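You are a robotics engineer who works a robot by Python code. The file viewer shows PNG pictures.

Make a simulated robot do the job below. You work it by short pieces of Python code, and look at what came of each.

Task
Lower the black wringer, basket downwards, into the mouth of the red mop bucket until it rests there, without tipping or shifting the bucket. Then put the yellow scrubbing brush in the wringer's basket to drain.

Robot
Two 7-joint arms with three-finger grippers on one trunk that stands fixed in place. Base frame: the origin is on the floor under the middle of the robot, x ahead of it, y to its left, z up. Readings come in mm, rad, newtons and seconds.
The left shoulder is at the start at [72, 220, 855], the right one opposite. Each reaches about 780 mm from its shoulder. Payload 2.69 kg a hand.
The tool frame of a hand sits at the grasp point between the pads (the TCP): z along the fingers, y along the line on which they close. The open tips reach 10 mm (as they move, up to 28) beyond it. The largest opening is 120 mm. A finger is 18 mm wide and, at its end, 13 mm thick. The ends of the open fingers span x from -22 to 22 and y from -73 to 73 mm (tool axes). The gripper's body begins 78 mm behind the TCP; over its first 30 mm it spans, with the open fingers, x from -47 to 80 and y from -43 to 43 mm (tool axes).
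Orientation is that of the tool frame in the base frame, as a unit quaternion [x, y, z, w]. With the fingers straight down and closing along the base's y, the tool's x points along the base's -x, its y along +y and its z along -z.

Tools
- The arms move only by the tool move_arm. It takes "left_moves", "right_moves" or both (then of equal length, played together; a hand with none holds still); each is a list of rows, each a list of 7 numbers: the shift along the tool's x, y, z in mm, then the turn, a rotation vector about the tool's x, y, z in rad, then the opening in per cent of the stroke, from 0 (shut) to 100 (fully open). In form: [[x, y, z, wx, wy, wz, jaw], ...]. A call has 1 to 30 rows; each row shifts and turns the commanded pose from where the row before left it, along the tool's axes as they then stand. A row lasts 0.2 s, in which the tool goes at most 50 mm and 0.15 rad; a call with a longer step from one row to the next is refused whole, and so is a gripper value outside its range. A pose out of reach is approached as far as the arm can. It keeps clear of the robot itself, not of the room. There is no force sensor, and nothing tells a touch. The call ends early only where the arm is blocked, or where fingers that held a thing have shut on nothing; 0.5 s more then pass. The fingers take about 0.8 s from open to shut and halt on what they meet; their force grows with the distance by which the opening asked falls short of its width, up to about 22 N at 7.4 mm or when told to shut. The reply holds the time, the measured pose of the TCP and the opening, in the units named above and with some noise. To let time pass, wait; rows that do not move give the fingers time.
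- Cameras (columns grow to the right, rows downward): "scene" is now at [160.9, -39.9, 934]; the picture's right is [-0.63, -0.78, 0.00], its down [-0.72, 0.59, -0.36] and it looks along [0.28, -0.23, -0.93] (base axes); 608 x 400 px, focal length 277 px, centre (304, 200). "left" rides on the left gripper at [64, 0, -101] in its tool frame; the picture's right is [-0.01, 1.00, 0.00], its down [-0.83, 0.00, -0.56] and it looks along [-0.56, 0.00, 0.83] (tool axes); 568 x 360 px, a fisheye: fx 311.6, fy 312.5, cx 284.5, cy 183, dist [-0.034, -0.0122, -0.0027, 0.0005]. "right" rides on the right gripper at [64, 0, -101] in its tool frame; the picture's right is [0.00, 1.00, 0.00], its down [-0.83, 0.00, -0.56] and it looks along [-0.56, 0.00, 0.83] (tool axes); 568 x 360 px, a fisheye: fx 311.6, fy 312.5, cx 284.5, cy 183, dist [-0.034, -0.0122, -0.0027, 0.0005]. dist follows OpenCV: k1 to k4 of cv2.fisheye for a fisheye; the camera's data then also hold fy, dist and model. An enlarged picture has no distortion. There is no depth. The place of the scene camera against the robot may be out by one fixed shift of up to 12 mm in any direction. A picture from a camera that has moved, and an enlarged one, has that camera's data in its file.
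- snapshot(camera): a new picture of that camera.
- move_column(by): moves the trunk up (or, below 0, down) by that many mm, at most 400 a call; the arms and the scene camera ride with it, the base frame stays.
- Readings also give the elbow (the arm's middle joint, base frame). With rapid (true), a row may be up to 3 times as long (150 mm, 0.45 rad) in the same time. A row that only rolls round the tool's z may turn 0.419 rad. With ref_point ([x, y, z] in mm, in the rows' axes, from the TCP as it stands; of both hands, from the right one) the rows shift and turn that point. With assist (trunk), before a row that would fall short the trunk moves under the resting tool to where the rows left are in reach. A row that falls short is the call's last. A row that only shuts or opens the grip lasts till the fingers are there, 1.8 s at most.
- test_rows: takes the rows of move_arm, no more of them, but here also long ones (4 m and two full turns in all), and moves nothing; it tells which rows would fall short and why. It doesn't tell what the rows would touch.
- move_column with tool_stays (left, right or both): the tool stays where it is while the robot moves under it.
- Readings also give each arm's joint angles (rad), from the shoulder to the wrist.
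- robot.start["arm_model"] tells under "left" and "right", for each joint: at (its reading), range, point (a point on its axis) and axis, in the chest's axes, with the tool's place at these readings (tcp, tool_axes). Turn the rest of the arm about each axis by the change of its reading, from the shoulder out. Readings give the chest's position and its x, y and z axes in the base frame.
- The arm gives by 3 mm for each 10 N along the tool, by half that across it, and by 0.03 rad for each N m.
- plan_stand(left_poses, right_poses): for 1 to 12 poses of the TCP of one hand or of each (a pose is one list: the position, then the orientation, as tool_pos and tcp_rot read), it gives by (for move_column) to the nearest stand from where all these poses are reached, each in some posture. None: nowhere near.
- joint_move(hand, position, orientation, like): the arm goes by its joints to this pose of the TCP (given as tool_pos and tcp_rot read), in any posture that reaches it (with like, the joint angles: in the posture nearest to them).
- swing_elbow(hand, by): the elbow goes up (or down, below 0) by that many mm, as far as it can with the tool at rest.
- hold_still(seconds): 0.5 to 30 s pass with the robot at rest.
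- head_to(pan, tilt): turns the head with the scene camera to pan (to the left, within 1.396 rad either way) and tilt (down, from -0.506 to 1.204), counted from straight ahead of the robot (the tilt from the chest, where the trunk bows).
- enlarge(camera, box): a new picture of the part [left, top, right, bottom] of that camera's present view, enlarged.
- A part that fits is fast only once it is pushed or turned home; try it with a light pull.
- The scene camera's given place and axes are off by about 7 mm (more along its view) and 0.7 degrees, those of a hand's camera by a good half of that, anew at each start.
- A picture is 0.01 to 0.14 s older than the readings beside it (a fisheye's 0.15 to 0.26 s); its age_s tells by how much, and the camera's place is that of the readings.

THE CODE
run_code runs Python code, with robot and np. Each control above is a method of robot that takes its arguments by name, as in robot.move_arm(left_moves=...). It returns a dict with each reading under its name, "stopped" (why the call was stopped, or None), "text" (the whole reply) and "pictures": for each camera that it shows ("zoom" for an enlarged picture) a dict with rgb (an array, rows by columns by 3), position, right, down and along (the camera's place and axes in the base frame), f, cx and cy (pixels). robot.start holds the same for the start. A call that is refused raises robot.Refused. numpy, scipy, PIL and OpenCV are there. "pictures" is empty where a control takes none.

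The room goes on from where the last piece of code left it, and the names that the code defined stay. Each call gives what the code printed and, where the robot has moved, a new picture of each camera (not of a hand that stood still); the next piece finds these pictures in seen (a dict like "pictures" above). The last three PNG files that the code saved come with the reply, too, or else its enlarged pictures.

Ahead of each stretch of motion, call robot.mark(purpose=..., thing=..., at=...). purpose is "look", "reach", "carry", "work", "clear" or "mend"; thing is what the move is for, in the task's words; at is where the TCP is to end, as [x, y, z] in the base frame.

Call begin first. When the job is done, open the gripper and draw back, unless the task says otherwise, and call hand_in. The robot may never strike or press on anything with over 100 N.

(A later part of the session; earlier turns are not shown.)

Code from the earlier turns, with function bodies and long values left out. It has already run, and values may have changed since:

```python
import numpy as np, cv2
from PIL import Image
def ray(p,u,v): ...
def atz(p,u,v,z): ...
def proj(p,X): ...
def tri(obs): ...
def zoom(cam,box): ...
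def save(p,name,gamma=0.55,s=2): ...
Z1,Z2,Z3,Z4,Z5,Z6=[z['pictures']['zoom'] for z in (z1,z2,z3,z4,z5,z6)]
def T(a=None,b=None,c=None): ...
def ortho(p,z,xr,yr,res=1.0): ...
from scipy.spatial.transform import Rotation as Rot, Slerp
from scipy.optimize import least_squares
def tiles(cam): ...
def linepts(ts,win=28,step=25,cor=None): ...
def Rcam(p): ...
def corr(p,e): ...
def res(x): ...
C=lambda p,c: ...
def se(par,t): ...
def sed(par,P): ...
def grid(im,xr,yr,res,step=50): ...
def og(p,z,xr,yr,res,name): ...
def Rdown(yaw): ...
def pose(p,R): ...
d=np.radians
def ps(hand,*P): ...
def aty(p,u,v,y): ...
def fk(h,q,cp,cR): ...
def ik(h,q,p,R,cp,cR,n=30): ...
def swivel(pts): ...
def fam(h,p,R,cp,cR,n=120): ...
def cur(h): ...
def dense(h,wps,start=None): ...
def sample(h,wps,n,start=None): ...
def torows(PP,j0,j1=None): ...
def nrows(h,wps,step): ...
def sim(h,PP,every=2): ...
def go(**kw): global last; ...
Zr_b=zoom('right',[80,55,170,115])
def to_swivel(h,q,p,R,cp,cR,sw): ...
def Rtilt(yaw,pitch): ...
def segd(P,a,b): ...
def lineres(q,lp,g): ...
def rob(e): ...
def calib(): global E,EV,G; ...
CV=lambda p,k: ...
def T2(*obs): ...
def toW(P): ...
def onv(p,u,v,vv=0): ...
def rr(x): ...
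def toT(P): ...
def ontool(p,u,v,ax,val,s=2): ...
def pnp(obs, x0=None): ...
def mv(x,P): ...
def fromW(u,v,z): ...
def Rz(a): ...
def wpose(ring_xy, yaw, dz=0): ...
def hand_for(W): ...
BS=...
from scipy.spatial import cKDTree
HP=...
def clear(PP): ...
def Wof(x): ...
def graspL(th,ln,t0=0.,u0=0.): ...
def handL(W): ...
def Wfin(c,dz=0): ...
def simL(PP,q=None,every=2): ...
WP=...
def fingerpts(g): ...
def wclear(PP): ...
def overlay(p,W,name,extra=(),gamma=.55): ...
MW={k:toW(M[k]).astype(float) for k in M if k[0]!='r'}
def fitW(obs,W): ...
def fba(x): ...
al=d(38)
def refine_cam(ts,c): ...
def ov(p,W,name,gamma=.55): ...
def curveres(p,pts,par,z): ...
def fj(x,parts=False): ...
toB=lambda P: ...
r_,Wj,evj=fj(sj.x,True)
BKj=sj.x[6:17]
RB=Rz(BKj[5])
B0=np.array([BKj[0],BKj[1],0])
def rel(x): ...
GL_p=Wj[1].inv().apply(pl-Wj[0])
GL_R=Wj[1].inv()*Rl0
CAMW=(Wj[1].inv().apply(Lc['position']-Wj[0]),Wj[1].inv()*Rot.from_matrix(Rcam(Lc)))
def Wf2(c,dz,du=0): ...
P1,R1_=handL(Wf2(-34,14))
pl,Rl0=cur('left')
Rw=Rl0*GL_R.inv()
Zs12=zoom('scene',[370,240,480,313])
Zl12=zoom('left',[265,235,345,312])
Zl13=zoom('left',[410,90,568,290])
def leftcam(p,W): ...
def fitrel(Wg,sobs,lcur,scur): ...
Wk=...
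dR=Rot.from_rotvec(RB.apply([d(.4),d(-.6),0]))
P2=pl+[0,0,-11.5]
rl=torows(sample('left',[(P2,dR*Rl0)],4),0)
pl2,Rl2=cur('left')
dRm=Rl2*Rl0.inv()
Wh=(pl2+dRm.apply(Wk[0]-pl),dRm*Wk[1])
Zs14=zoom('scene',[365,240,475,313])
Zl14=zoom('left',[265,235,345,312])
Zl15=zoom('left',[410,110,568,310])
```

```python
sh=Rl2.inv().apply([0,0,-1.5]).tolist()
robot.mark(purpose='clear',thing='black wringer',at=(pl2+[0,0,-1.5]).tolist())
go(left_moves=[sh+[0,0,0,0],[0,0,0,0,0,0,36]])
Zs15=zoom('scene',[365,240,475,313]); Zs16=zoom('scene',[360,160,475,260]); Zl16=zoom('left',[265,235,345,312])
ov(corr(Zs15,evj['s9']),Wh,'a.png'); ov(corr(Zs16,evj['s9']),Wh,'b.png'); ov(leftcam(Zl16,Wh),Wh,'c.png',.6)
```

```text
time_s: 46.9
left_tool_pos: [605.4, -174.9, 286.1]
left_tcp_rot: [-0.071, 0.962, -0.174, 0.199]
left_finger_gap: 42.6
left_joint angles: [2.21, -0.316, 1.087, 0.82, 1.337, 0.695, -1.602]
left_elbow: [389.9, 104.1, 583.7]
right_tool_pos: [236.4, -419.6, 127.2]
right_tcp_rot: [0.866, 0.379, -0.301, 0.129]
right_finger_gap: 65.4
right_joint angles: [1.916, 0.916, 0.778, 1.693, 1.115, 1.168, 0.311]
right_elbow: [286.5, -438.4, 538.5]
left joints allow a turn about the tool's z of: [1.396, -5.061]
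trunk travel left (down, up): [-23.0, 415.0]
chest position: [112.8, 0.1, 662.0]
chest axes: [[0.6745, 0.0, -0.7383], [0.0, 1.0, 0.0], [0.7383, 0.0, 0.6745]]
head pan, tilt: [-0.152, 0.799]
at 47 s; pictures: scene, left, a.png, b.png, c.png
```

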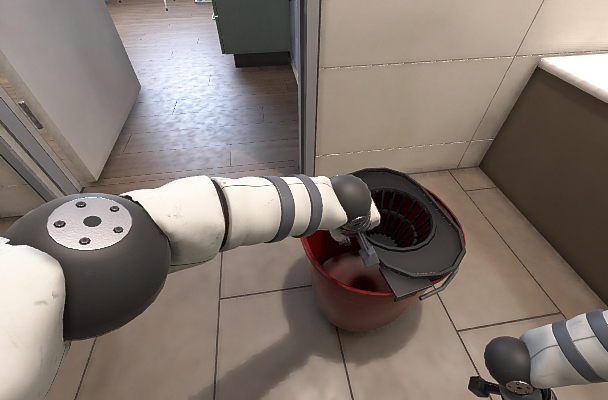

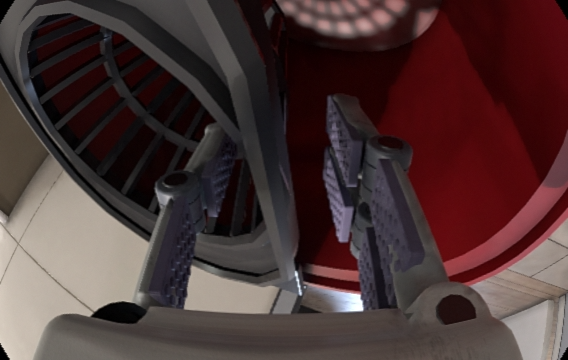

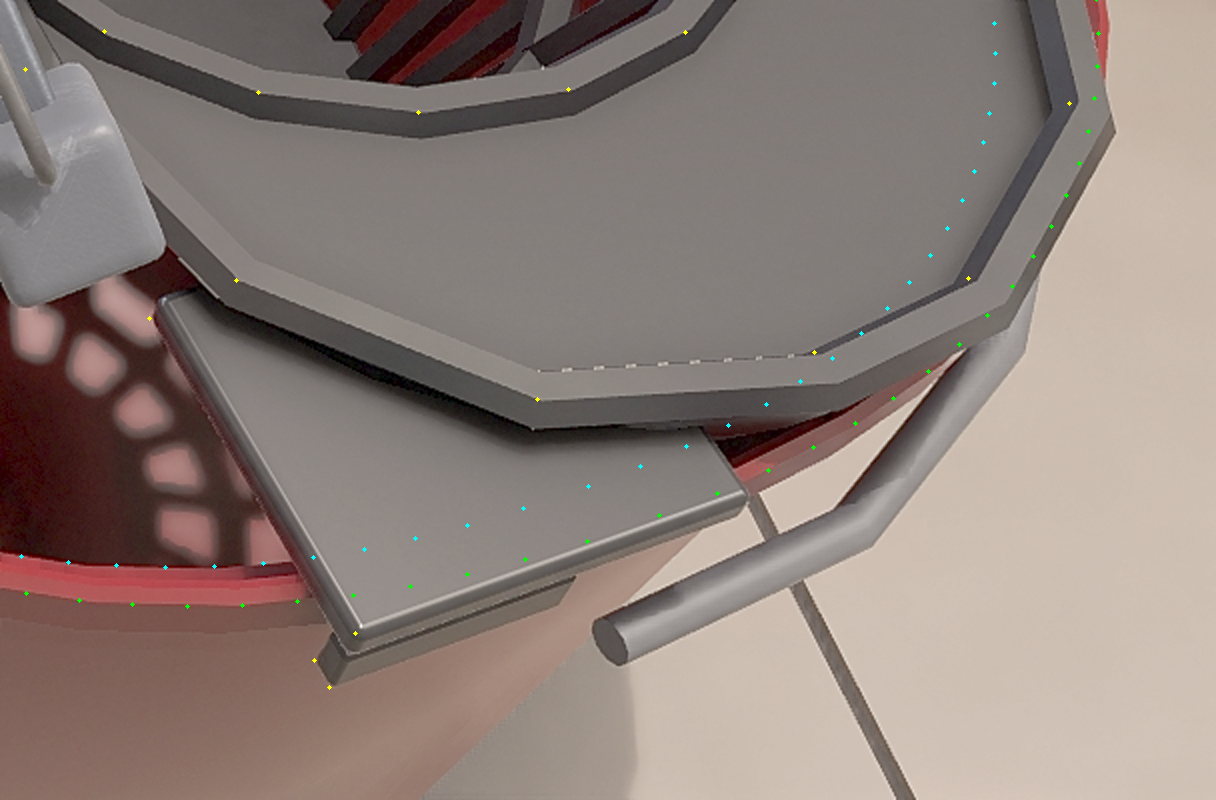

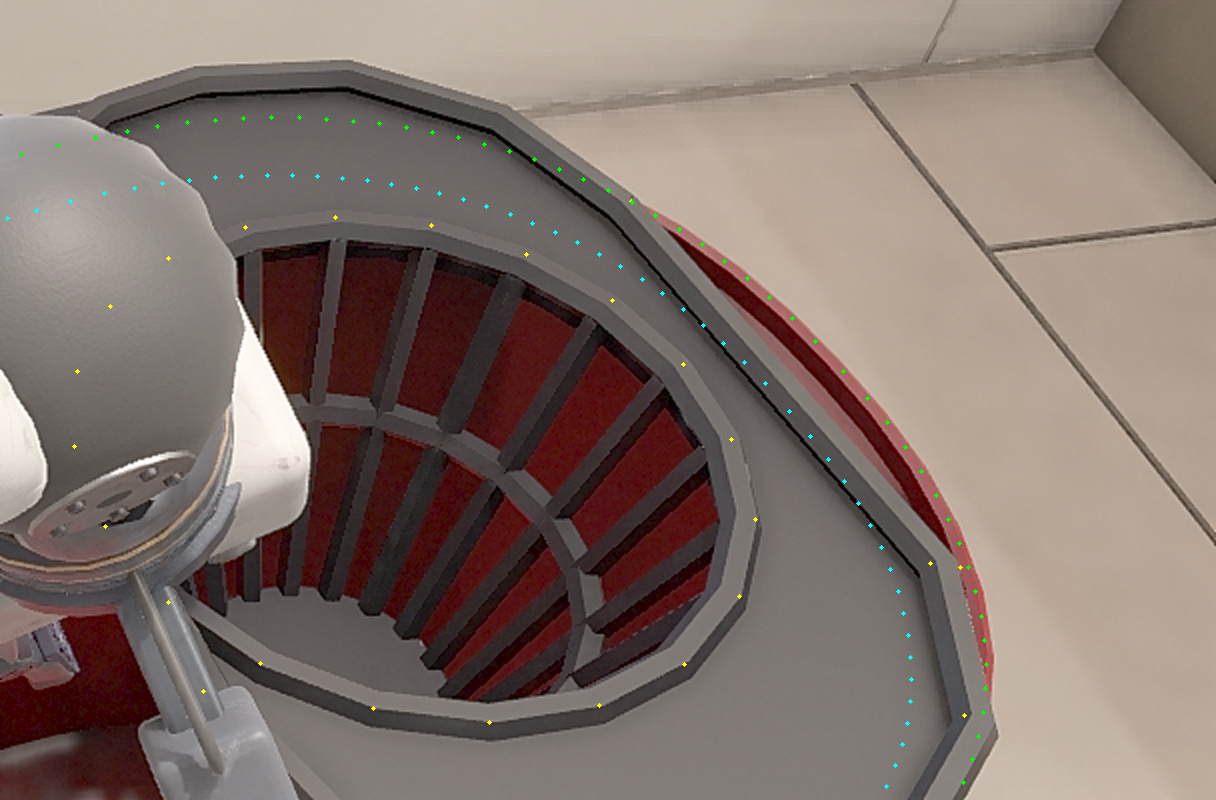

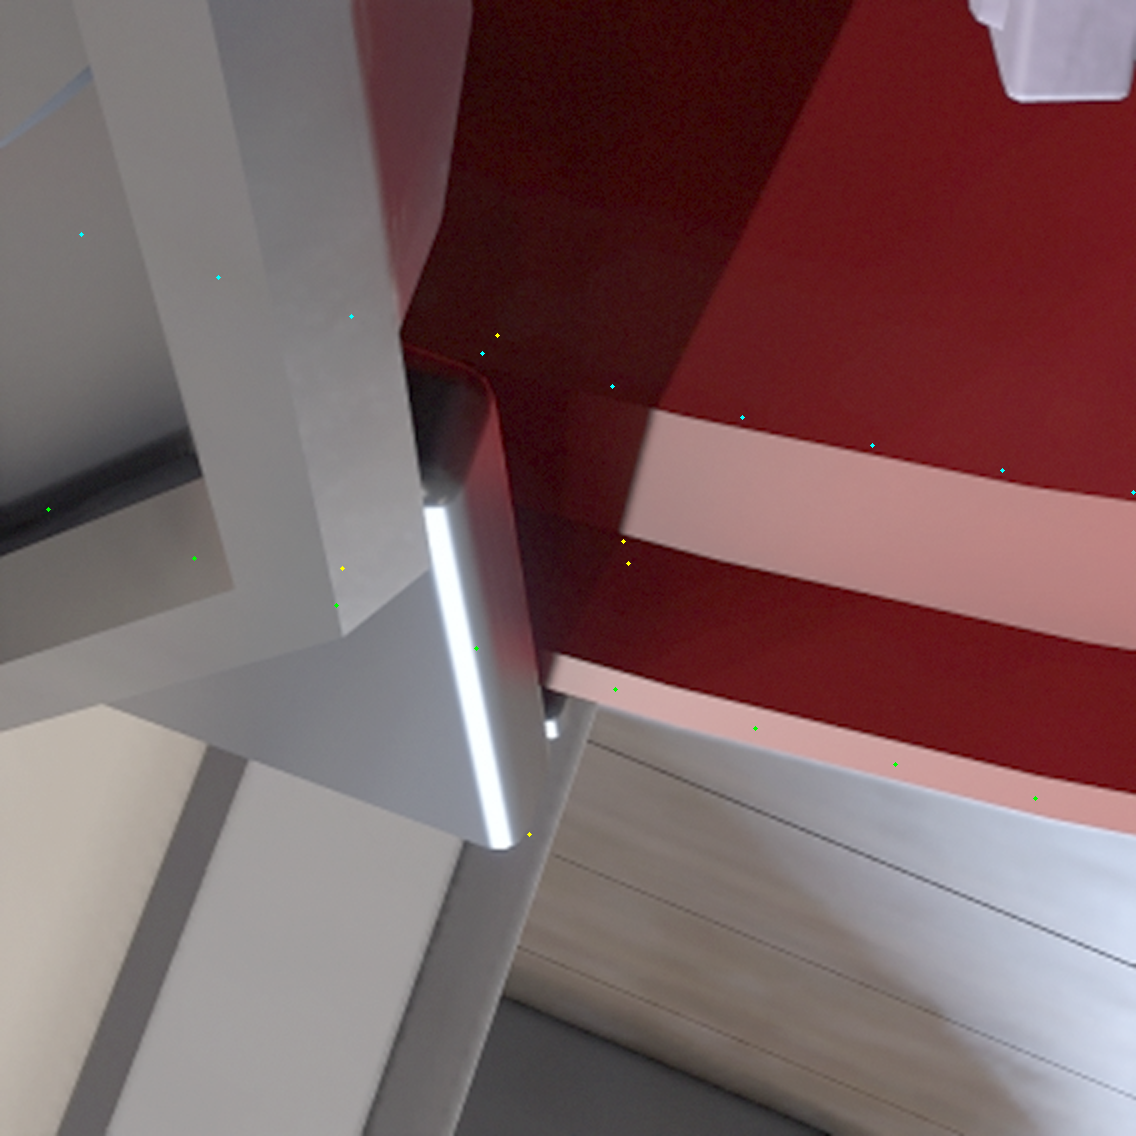

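```python
Wrest=Wh
Zb2=zoom('right',[190,0,380,185]); 
def brushlines(o,ang,hz=65):
    b=np.array([np.cos(ang),np.sin(ang),0]); l=np.array([-b[1],b[0],0]); o=np.r_[o,0]
    return [o+s*b+w*l+[0,0,z] for s,w,z in [(s,w,hz) for s in range(10,111,20) for w in (-13.5,13.5)]+[(0,19,29),(0,-19,29),(120,30,29),(120,-30,29),(160,0,29)]]
def ovp(p,P,name,gamma=.8):
    a=cv2.resize((255*(p['rgb']/255.)**gamma).astype(np.uint8),None,fx=2,fy=2,interpolation=cv2.INTER_CUBIC)
    for u,v in proj(p,P)*2+.5: cv2.circle(a,(int(round(u)),int(round(v))),3,(255,0,0),-1)
    Image.fromarray(a).save(name)
P=brushlines([140,-521],d(47))
ovp(C(Zb2,'right'),P,'a.png'); ovp(CV(Z3,'s0'),P,'b.png'); ovp(CV(Zr_b,'r1'),P,'c.png')
```

```text
at 47 s; pictures: a.png, b.png, c.png
```

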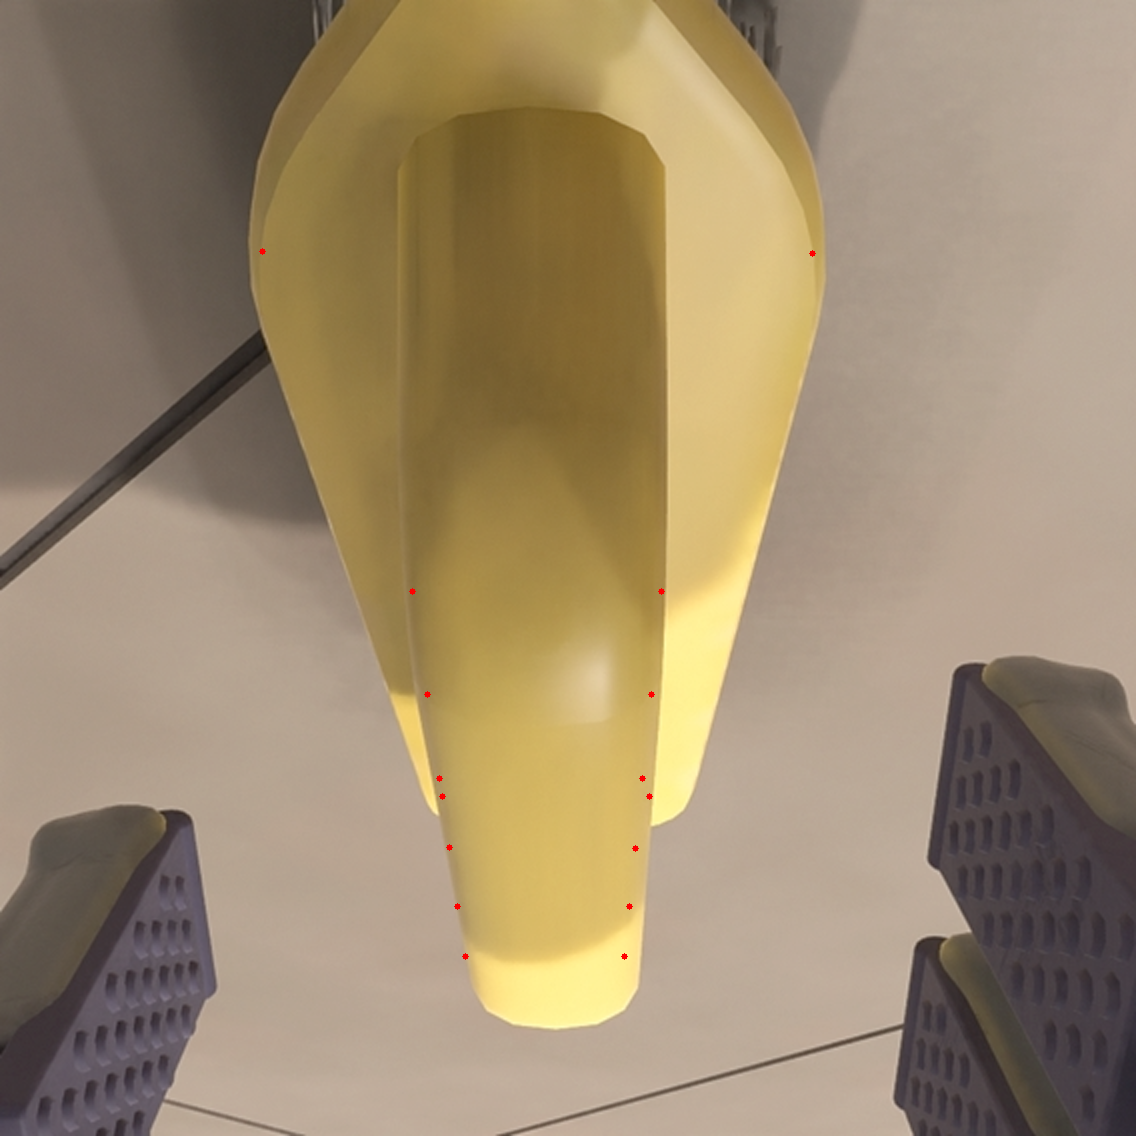

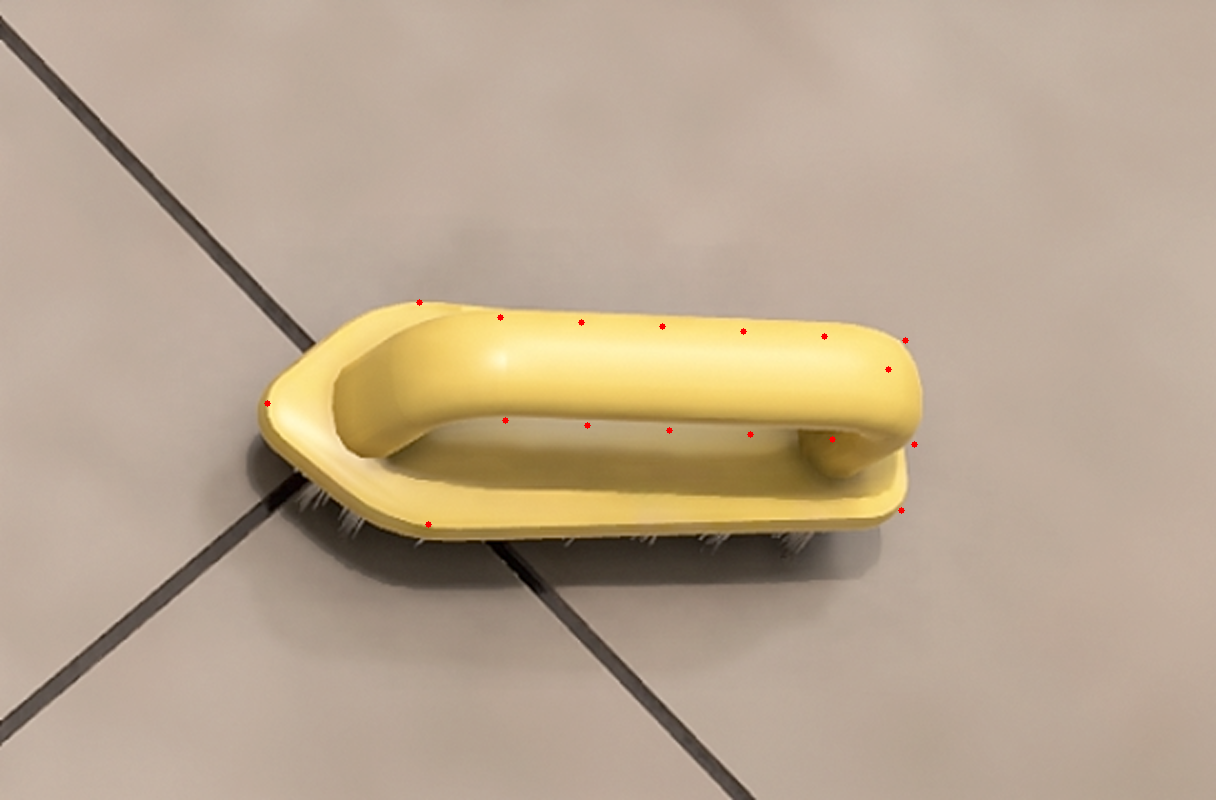

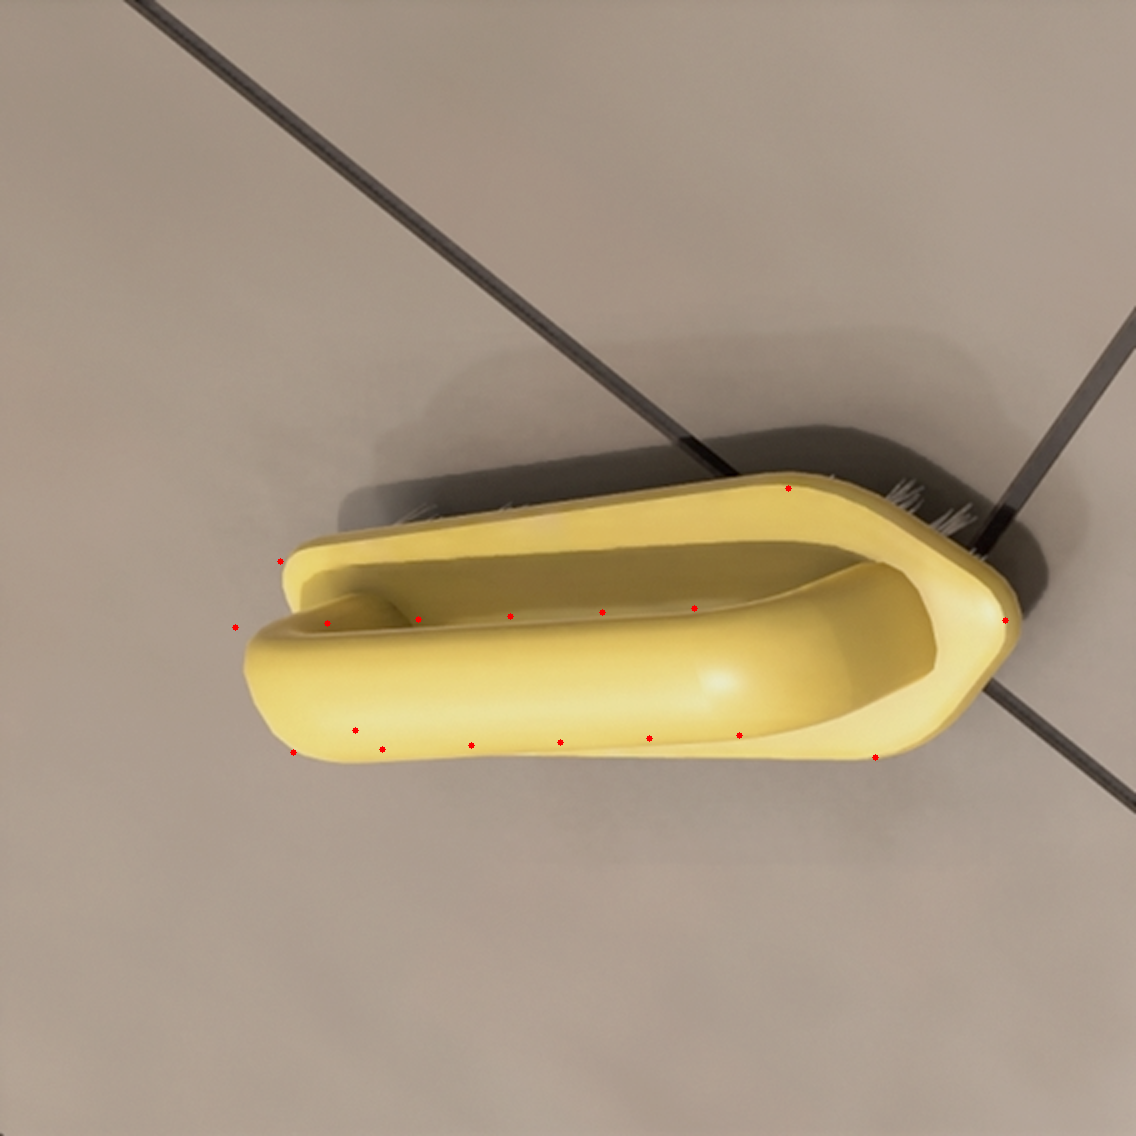

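```python
ba=d(48); bd=np.array([np.cos(ba),np.sin(ba),0]); BO=np.array([141.5,-522,0.])
zt=-np.sin(al)*bd-np.cos(al)*np.array([0,0,1.]); xt=np.cos(al)*bd-np.sin(al)*np.array([0,0,1.])
Rbr=Rot.from_matrix(np.stack([xt,np.cross(zt,xt),zt],1)); Pbr=BO+91*bd+[0,0,68]
pl,Rl0=cur('left')
wpL=[(pl-Rl0.apply([0,0,75]),Rl0),([560,10,365],Rl0)]
PLs=sample('left',wpL,8); rl=torows(PLs,36,60); simL(PLs)
rr_=[[0,0,0,0,0,0,55]]*2+torows(sample('right',[(Pbr,Rbr)],5),55,48)+[[0,0,0,0,0,0,35]]
rl.append([0,0,0,0,0,0,60]); rr_.append([0,0,0,0,0,0,0])
t=robot.test_rows(left_moves=rl,right_moves=rr_)['text']; print(t); assert 'every row' in t
robot.mark(purpose='reach',thing='yellow scrubbing brush',at=Pbr.tolist())
go(left_moves=rl,right_moves=rr_)
Zs17=zoom('scene',[290,150,490,320]); ov(corr(Zs17,evj['s9']),Wrest,'a.png'); Zb3=zoom('right',[150,0,420,300]); save(Zb3,'b.png',.8,1.5)
```

```text
0 [ 605. -175.  286.] [ 2.21 -0.32  1.09  0.81  1.34  0.7  -1.61] 0.0 el [387. 105. 583.] sw -71 leg 230 board 299
2 [ 587. -167.  327.] [ 2.36 -0.23  1.1   1.1   1.29  0.76 -1.42] 0.0 el [404. 130. 624.] sw -67 leg 214 board 252
4 [ 566. -110.  360.] [ 2.52 -0.01  1.08  1.5   1.2   0.78 -1.22] 0.0 el [417. 193. 668.] sw -64 leg 181 board 177
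6 [561. -35. 364.] [ 2.58  0.23  1.03  1.75  1.1   0.75 -1.18] 0.0 el [413. 262. 685.] sw -63 leg 146 board 125
8 [560.  10. 365.] [ 2.61  0.36  0.99  1.84  1.07  0.71 -1.21] 0.0 el [404. 302. 690.] sw -62 leg 119 board 106
every row is in reach
time_s: 49.8
left_tool_pos: [560.3, 11.1, 365.0]
left_tcp_rot: [-0.069, 0.961, -0.177, 0.202]
left_finger_gap: 71.9
left_joint angles: [2.597, 0.377, 1.002, 1.854, 1.049, 0.721, -1.215]
left_elbow: [404.1, 305.9, 688.1]
right_tool_pos: [200.4, -452.5, 71.9]
right_tcp_rot: [0.864, 0.384, -0.295, 0.138]
right_finger_gap: 25.2
right_joint angles: [1.731, 0.855, 0.752, 1.47, 1.056, 0.977, 0.311]
right_elbow: [276.6, -427.3, 503.8]
left joints allow a turn about the tool's z of: [2.618, -5.236]
right joints allow a turn about the tool's z of: [2.967, -3.491]
trunk travel left (down, up): [-23.0, 415.0]
chest position: [112.6, 0.4, 662.2]
chest axes: [[0.6747, -0.0003, -0.7381], [0.0, 1.0, -0.0004], [0.7381, 0.0003, 0.6747]]
head pan, tilt: [-0.152, 0.799]
at 50 s; pictures: scene, right, left, a.png, b.png
```

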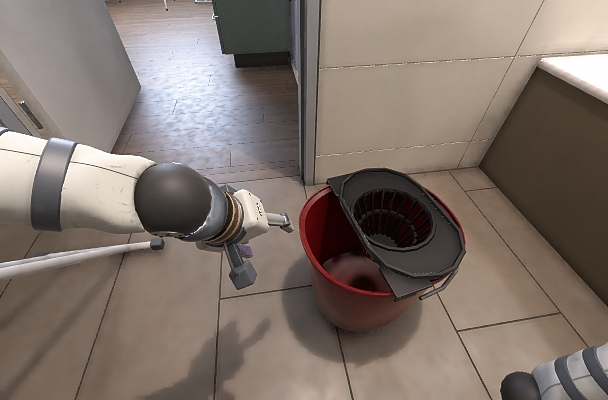

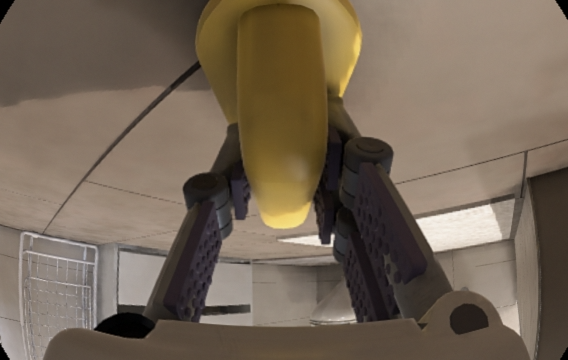

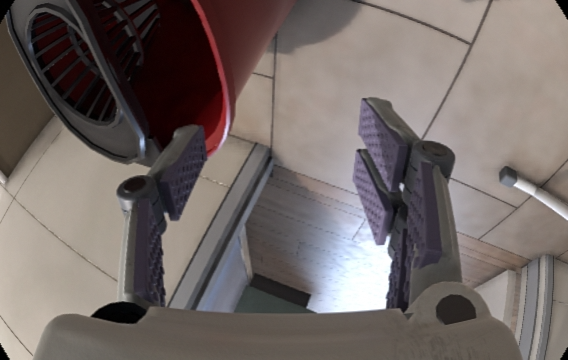

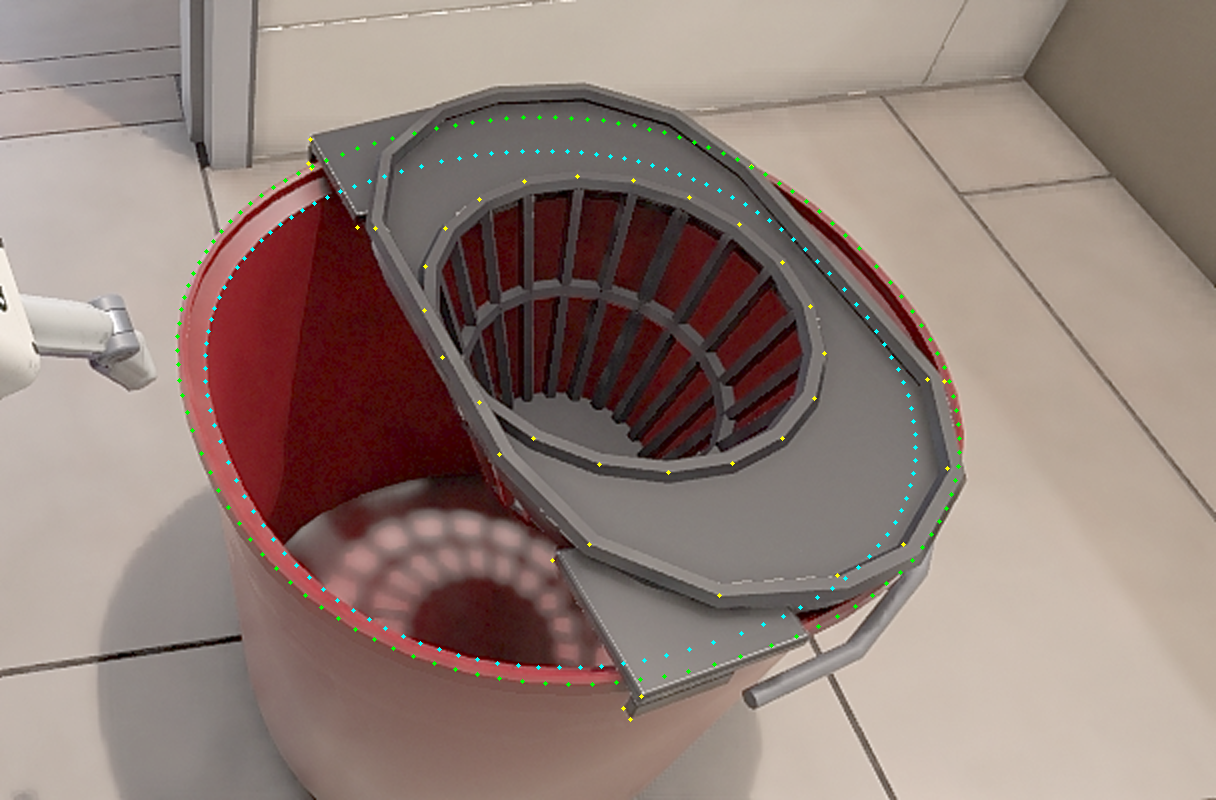

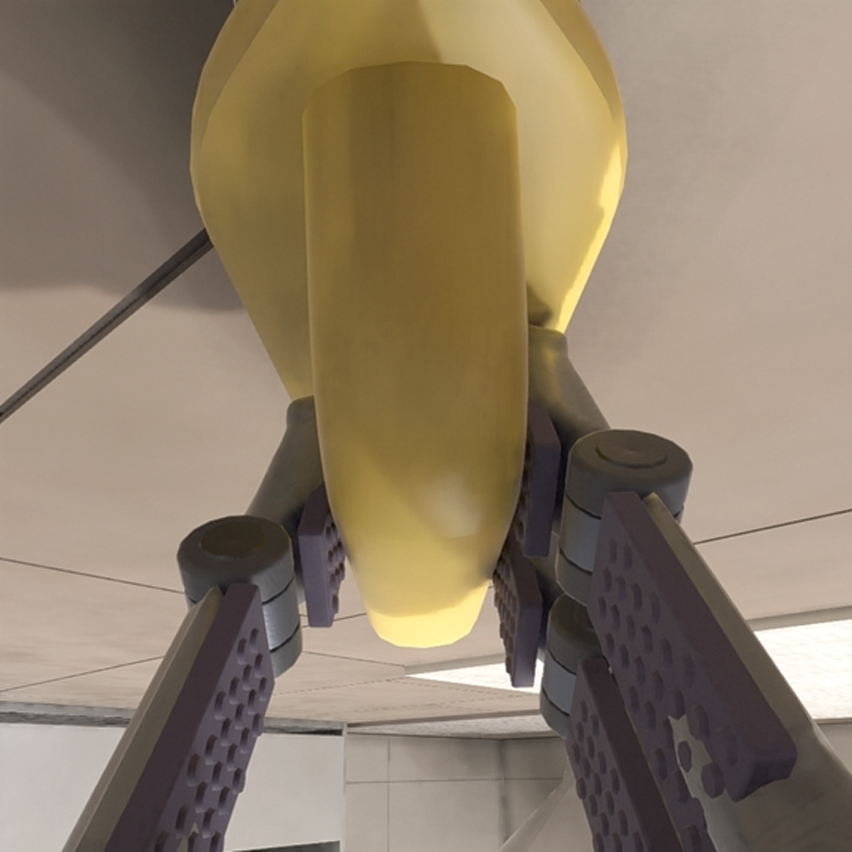

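```python
pr0,Rr0=cur('right'); RBr=Rz(ba)
GB_p=RBr.inv().apply(pr0-BO); GB_R=RBr.inv()*Rr0; print(GB_p,GB_R.as_matrix())
ss=np.arange(0,161,4.); hw=np.interp(ss,[0,5,120,135,155,160],[14,19.5,31,27,9,2])
BP=[[s,sg*w,z] for s,w in zip(ss,hw) for sg in (1,-1) for z in (22,31)]+[[s,sg*max(w-3,1),0] for s,w in zip(ss,hw) for sg in (1,-1) if 4<=s<=152]
BP+=[[s,w,z] for s in range(12,112,6) for w,z in ((0,79),(14,69),(-14,69),(9,77),(-9,77))]+[[6,w,68] for w in (-8,8)]+[[s,0,79-(s-110)*1.4] for s in range(110,145,6)]
BP=np.array(BP,float); com=np.array([76,0,36.])
def lowest(psi,r0,mg=0):
    R=Rot.from_euler('y',-psi); P=R.apply(BP-com)+[r0,0,0]; rr=np.hypot(P[:,0],P[:,1])+mg
    zs=np.clip(5+(rr-38)*118/40,5,126); return (zs-P[:,2]).max()
for psi in range(20,111,5):
    rs=np.arange(-30,31,1.); zz=[lowest(d(psi),r) for r in rs]; print(psi,rs[np.argmin(zz)],round(min(zz),1),end=' | ')
```

```text
[91.0604  2.7333 71.9   ] [[ 0.7879  0.0028 -0.6157]
 [-0.0051 -0.9999 -0.0111]
 [-0.6157  0.0119 -0.7879]]
20 0.0 135.2 | 25 1.0 129.9 | 30 2.0 123.2 | 35 5.0 118.9 | 40 7.0 115.0 | 45 9.0 109.1 | 50 10.0 103.3 | 55 12.0 97.5 | 60 14.0 90.9 | 65 15.0 85.5 | 70 13.0 85.0 | 75 11.0 83.9 | 80 9.0 82.3 | 85 5.0 81.9 | 90 1.0 83.1 | 95 -4.0 82.8 | 100 -9.0 82.1 | 105 -14.0 80.9 | 110 -17.0 81.7 |
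at 50 s; pictures: none, as the robot has not moved
```

```python
BCn=Wrest[0]+Wrest[1].apply([0,-82.8,0]); print('basket floor centre',BCn)
def Rbrush(az,psi): return Rz(az)*Rot.from_euler('y',-psi)
psi,az=d(74),d(42); RBf=Rbrush(az,psi)
comf=BCn+Rz(az).apply([9.5,0,lowest(psi,9.5)]); Pbf=comf+RBf.apply(GB_p-com); Rbf=RBf*GB_R; print(comf,Pbf)
wpR=[(pr0+[8,2,80],Rbrush(ba,d(6))*GB_R),([370,-400,360],Rbrush(d(45),d(52))*GB_R),(Pbf+[-75,-45,152],Rbf),(Pbf+[-4,-3,118],Rbf),(Pbf+[0,0,30],Rbf)]
PR=sample('right',wpR,nrows('right',wpR,42)); rr_=torows(PR,0); sim('right',PR,3)
OT=cKDTree(np.r_[BS,Wrest[0]+Wrest[1].apply(WP)])
print([round(OT.query(p+(R*GB_R.inv()).apply(BP-GB_p))[0].min()) for p,R in PR]); hc=[round(OT.query(p+R.apply(np.r_[HP,fingerpts(50)]))[0].min()) for p,R in PR+[(Pbf,Rbf)]]; print(hc)
t=robot.test_rows(right_moves=rr_+torows([PR[-1],(Pbf,Rbf)],0))['text']; print(t)
if 'every row' in t and min(hc)>10:
    robot.mark(purpose='carry',thing='yellow scrubbing brush',at=Pbf.tolist())
    go(right_moves=rr_)
    pr1,Rr1=cur('right'); Pn=pr1+(Rr1*GB_R.inv()).apply(BP-GB_p)
    Zs18=zoom('scene',[330,160,470,280]); ovp(corr(Zs18,evj['s9']),Pn[::3],'a.png',.6)
    Zb4=zoom('right',[150,0,420,300]); save(np.hstack([Zb3['rgb'],Zb4['rgb']]),'b.png',.7,1)
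    Zl17=zoom('left',[0,0,170,170]); ovp(C(Zl17,'left'),Pn[::3],'c.png',.6)
```

```text
basket floor centre [ 614.6033 -253.7294  177.3926]
[ 621.6631 -247.3727  265.9123] [ 597.2737 -265.6549  290.2846]
right 0 [ 200. -452.   72.] [1.73 0.86 0.75 1.47 1.05 0.98 0.32] 0.0 elbow [ 274. -427.  504.] wrist [ 289. -350.  246.] 25
right 3 [ 210. -450.  160.] [2.04 1.2  0.69 1.92 0.91 1.1  0.29] 0.0 elbow [ 232. -485.  584.] wrist [ 284. -364.  348.] 36
right 6 [ 266. -435.  262.] [ 2.42  1.74  0.84  2.22  1.03  1.23 -0.17] 0.0 elbow [  99. -511.  628.] wrist [ 295. -400.  478.] 67
right 9 [ 347. -409.  341.] [ 2.6   1.87  1.07  2.22  1.39  1.21 -0.41] 0.0 elbow [  68. -506.  622.] wrist [ 321. -432.  559.] 84
right 12 [ 436. -365.  409.] [ 2.73  1.75  1.13  2.14  1.62  1.06 -0.39] 0.0 elbow [ 104. -511.  627.] wrist [ 361. -431.  606.] 89
right 15 [ 533. -305.  441.] [ 2.75  1.43  1.1   1.99  1.69  0.81 -0.23] 0.0 elbow [ 193. -504.  658.] wrist [ 435. -389.  620.] 83
right 18 [ 596. -266.  368.] [ 2.54  1.1   1.04  1.73  1.69  0.54 -0.2 ] 0.0 elbow [ 280. -468.  655.] wrist [ 498. -351.  547.] 71
right 20 [ 597. -266.  320.] [ 2.42  1.04  1.02  1.65  1.69  0.42 -0.24] 0.0 elbow [ 294. -459.  636.] wrist [ 499. -351.  499.] 67
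[288, 285, 276, 261, 238, 202, 165, 129, 97, 72, 61, 48, 24, 13, 28, 33, 39, 36, 29, 21, 17]
[203, 201, 190, 177, 158, 141, 132, 138, 148, 130, 109, 99, 102, 101, 107, 109, 100, 83, 50, 33, 30, 5]
every row is in reach
at 50 s; pictures: scene
```

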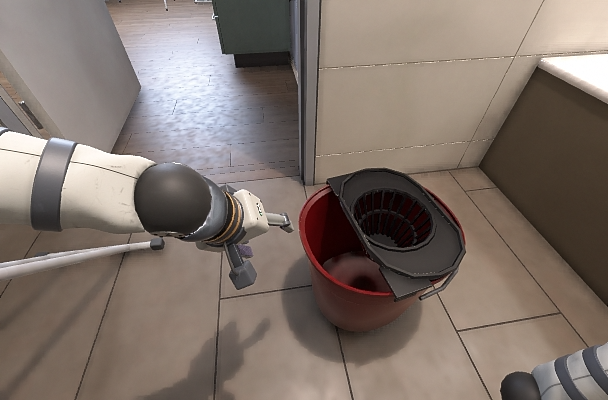

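```python
psi,az=d(71),d(42); RBf=Rbrush(az,psi)
comf=BCn+Rz(az).apply([12.5,0,lowest(psi,12.5)]); Pbf=comf+RBf.apply(GB_p*[1,0,1]-com); Rbf=RBf*GB_R; print(comf,Pbf)
GB_p=GB_p*[1,0,1]
wpR=[(pr0+[8,2,80],Rbrush(ba,d(6))*GB_R),([365,-400,385],Rbrush(d(45),d(52))*GB_R),(Pbf+[-110,-65,168],Rbf),(Pbf+[-6,-4,125],Rbf),(Pbf+[0,0,28],Rbf)]
PR=sample('right',wpR,nrows('right',wpR,42)); rr_=torows(PR,0)
bc=[round(OT.query(p+(R*GB_R.inv()).apply(BP-GB_p))[0].min()) for p,R in PR]; hc=[round(OT.query(p+R.apply(np.r_[HP,fingerpts(42)]))[0].min()) for p,R in PR+[(Pbf,Rbf)]]; print(bc,hc,sep='\n')
t=robot.test_rows(right_moves=rr_+torows([PR[-1],(Pbf,Rbf)],0))['text']; print(t)
if 'every row' in t and min(hc)>7 and min(bc[:-3])>24:
    robot.mark(purpose='carry',thing='yellow scrubbing brush',at=Pbf.tolist())
    go(right_moves=rr_)
    pr1,Rr1=cur('right'); Pn=pr1+(Rr1*GB_R.inv()).apply(BP-GB_p)
    Zs18=zoom('scene',[330,160,470,280]); ovp(corr(Zs18,evj['s9']),Pn[::3],'a.png',.6)
    Zb4=zoom('right',[150,0,420,300]); save(np.hstack([Zb3['rgb'],Zb4['rgb']]),'b.png',.7,1)
    Zl17=zoom('left',[0,0,170,170]); ovp(C(Zl17,'left'),Pn[::3],'c.png',.6)
```

```text
[ 623.8926 -245.3653  262.1904] [ 602.3109 -264.7975  288.1181]
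[289, 286, 276, 261, 238, 203, 167, 130, 101, 86, 80, 63, 36, 38, 43, 39, 42, 36, 29, 21, 15]
[203, 201, 189, 177, 157, 142, 139, 151, 162, 140, 125, 123, 127, 124, 124, 117, 105, 83, 50, 36, 29, 10]
every row is in reach
time_s: 54.3
left_tool_pos: [560.3, 10.9, 364.9]
left_tcp_rot: [-0.069, 0.961, -0.177, 0.202]
left_finger_gap: 71.9
left_joint angles: [2.597, 0.377, 1.002, 1.854, 1.049, 0.721, -1.215]
left_elbow: [404.1, 305.9, 688.1]
right_tool_pos: [605.3, -268.9, 313.3]
right_tcp_rot: [0.898, 0.337, 0.265, -0.101]
right_finger_gap: 25.2
right_joint angles: [2.318, 1.018, 1.161, 1.574, 1.676, 0.524, -0.251]
right_elbow: [299.6, -456.9, 621.9]
right joints allow a turn about the tool's z of: [4.014, -2.618]
trunk travel left (down, up): [-23.0, 415.0]
chest position: [112.8, 0.1, 662.2]
chest axes: [[0.6744, 0.0, -0.7383], [0.0, 1.0, 0.0], [0.7383, 0.0, 0.6744]]
head pan, tilt: [-0.152, 0.799]
at 54 s; pictures: scene, right, a.png, b.png, c.png
```

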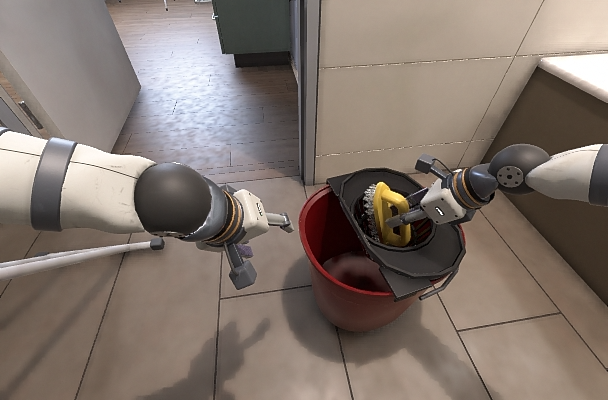

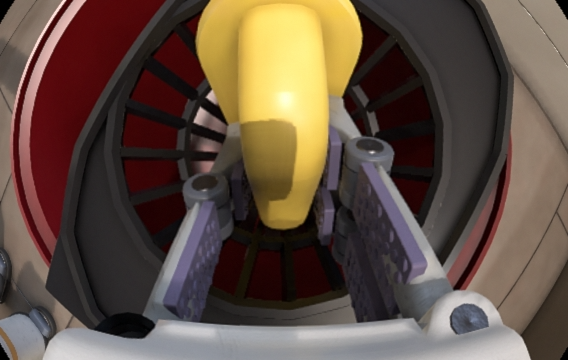

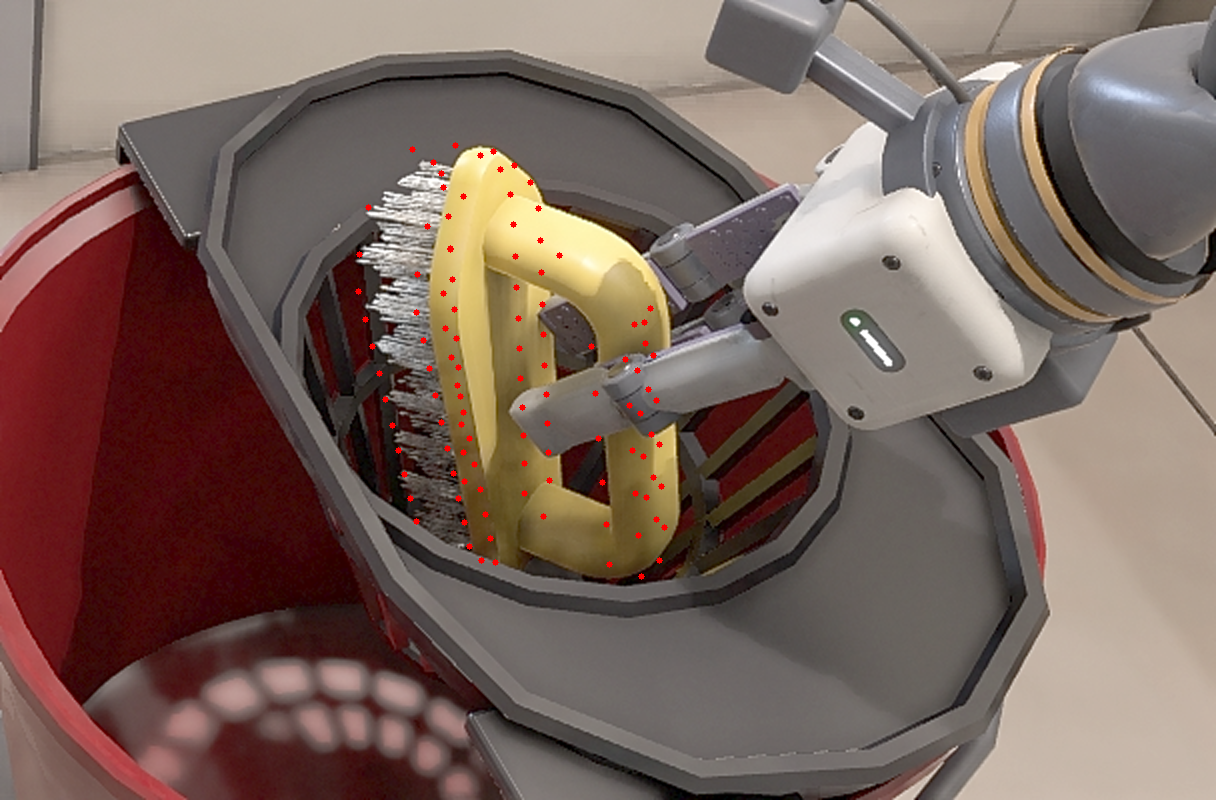

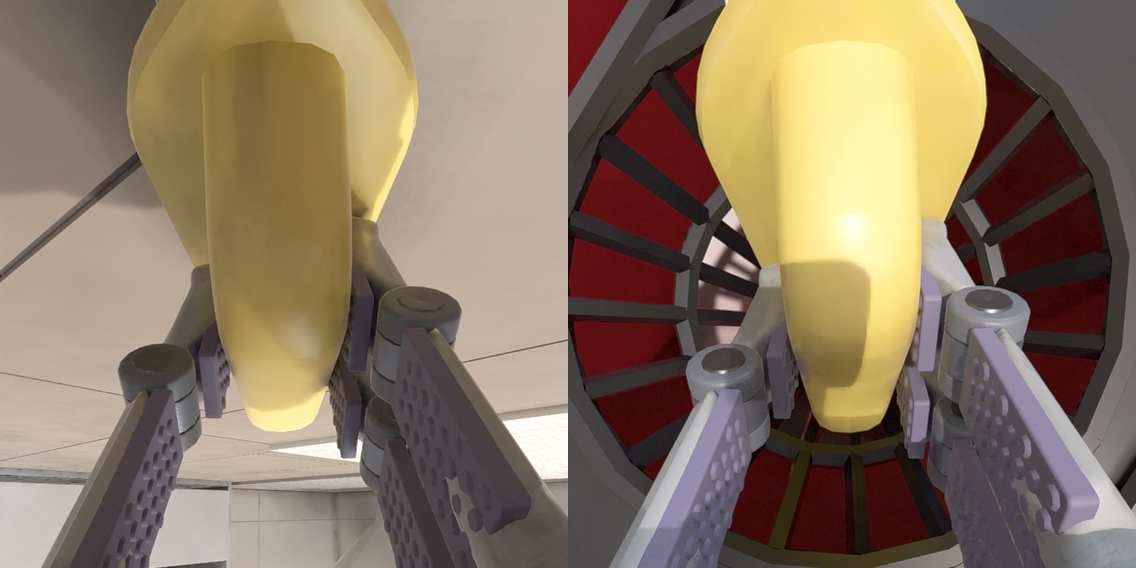

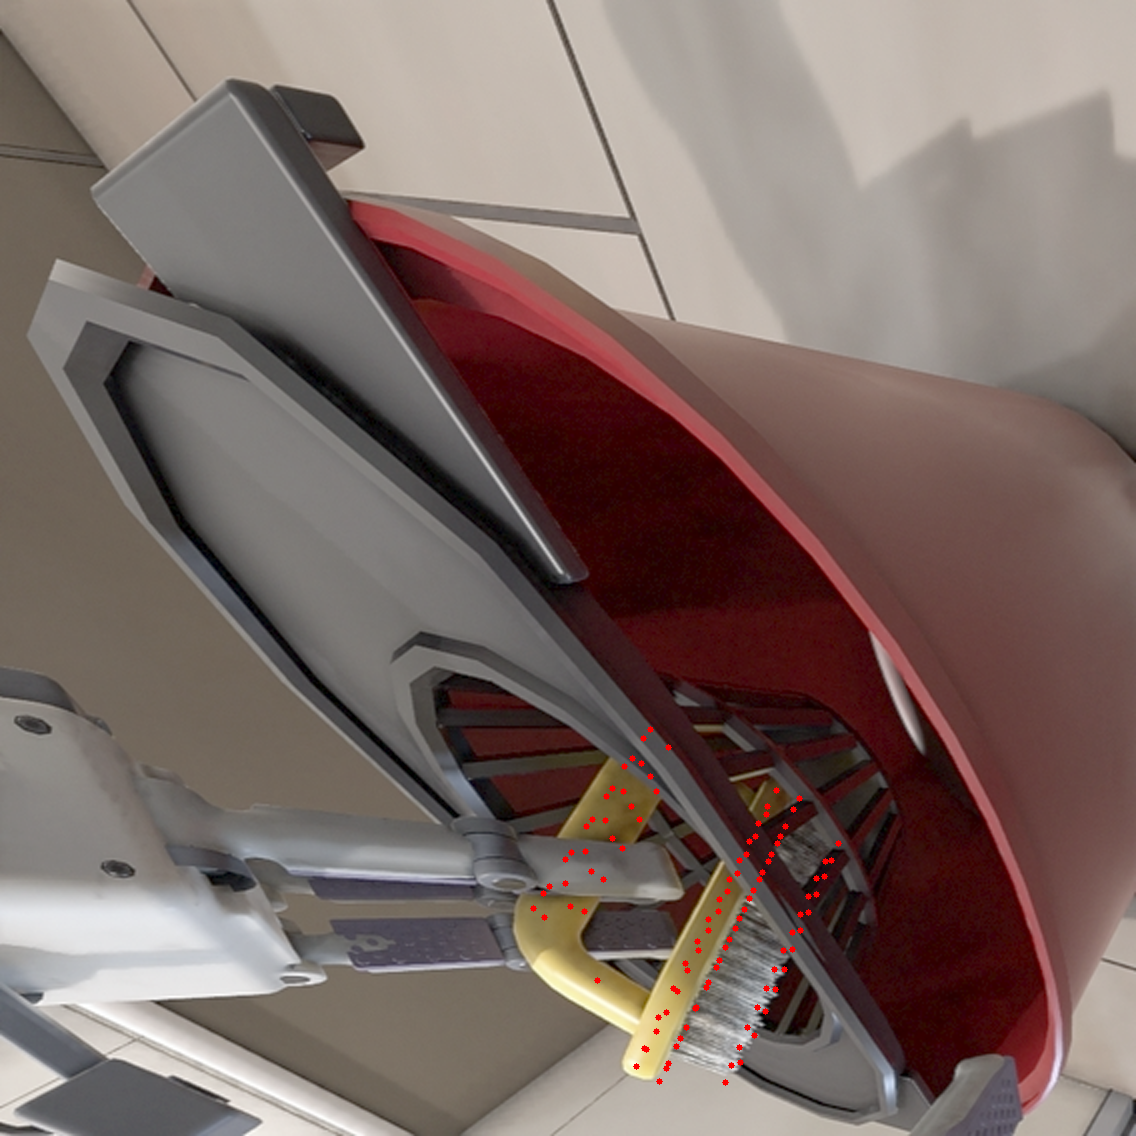

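```python
Pt=Pbf+Rz(az).apply([1.5,-1,1.0])
robot.mark(purpose='carry',thing='yellow scrubbing brush',at=Pt.tolist())
go(right_moves=torows(sample('right',[(Pt,Rr1)],4),0)+[[0,0,0,0,0,0,34]])
Zs19=zoom('scene',[290,150,490,320]); ov(corr(Zs19,evj['s9']),Wrest,'a.png')
Zb5=zoom('right',[150,0,420,300]); save(Zb5,'b.png',.7,1.5)
Zl18=zoom('left',[0,0,170,130]); save(Zl18,'c.png',.6)
```

```text
time_s: 55.7
left_tool_pos: [560.3, 11.0, 364.8]
left_tcp_rot: [-0.069, 0.961, -0.177, 0.202]
left_finger_gap: 71.9
left_joint angles: [2.597, 0.377, 1.0, 1.854, 1.049, 0.721, -1.215]
left_elbow: [404.1, 305.9, 688.1]
right_tool_pos: [605.1, -264.6, 287.0]
right_tcp_rot: [0.897, 0.338, 0.265, -0.101]
right_finger_gap: 40.5
right_joint angles: [2.264, 0.977, 1.15, 1.529, 1.67, 0.469, -0.258]
right_elbow: [307.9, -448.3, 609.5]
right joints allow a turn about the tool's z of: [4.014, -2.618]
trunk travel left (down, up): [-23.0, 415.0]
chest position: [112.7, 0.1, 662.2]
chest axes: [[0.6745, 0.0, -0.7383], [0.0, 1.0, 0.0], [0.7383, 0.0, 0.6745]]
head pan, tilt: [-0.152, 0.799]
at 56 s; pictures: scene, right, a.png, b.png, c.png
```

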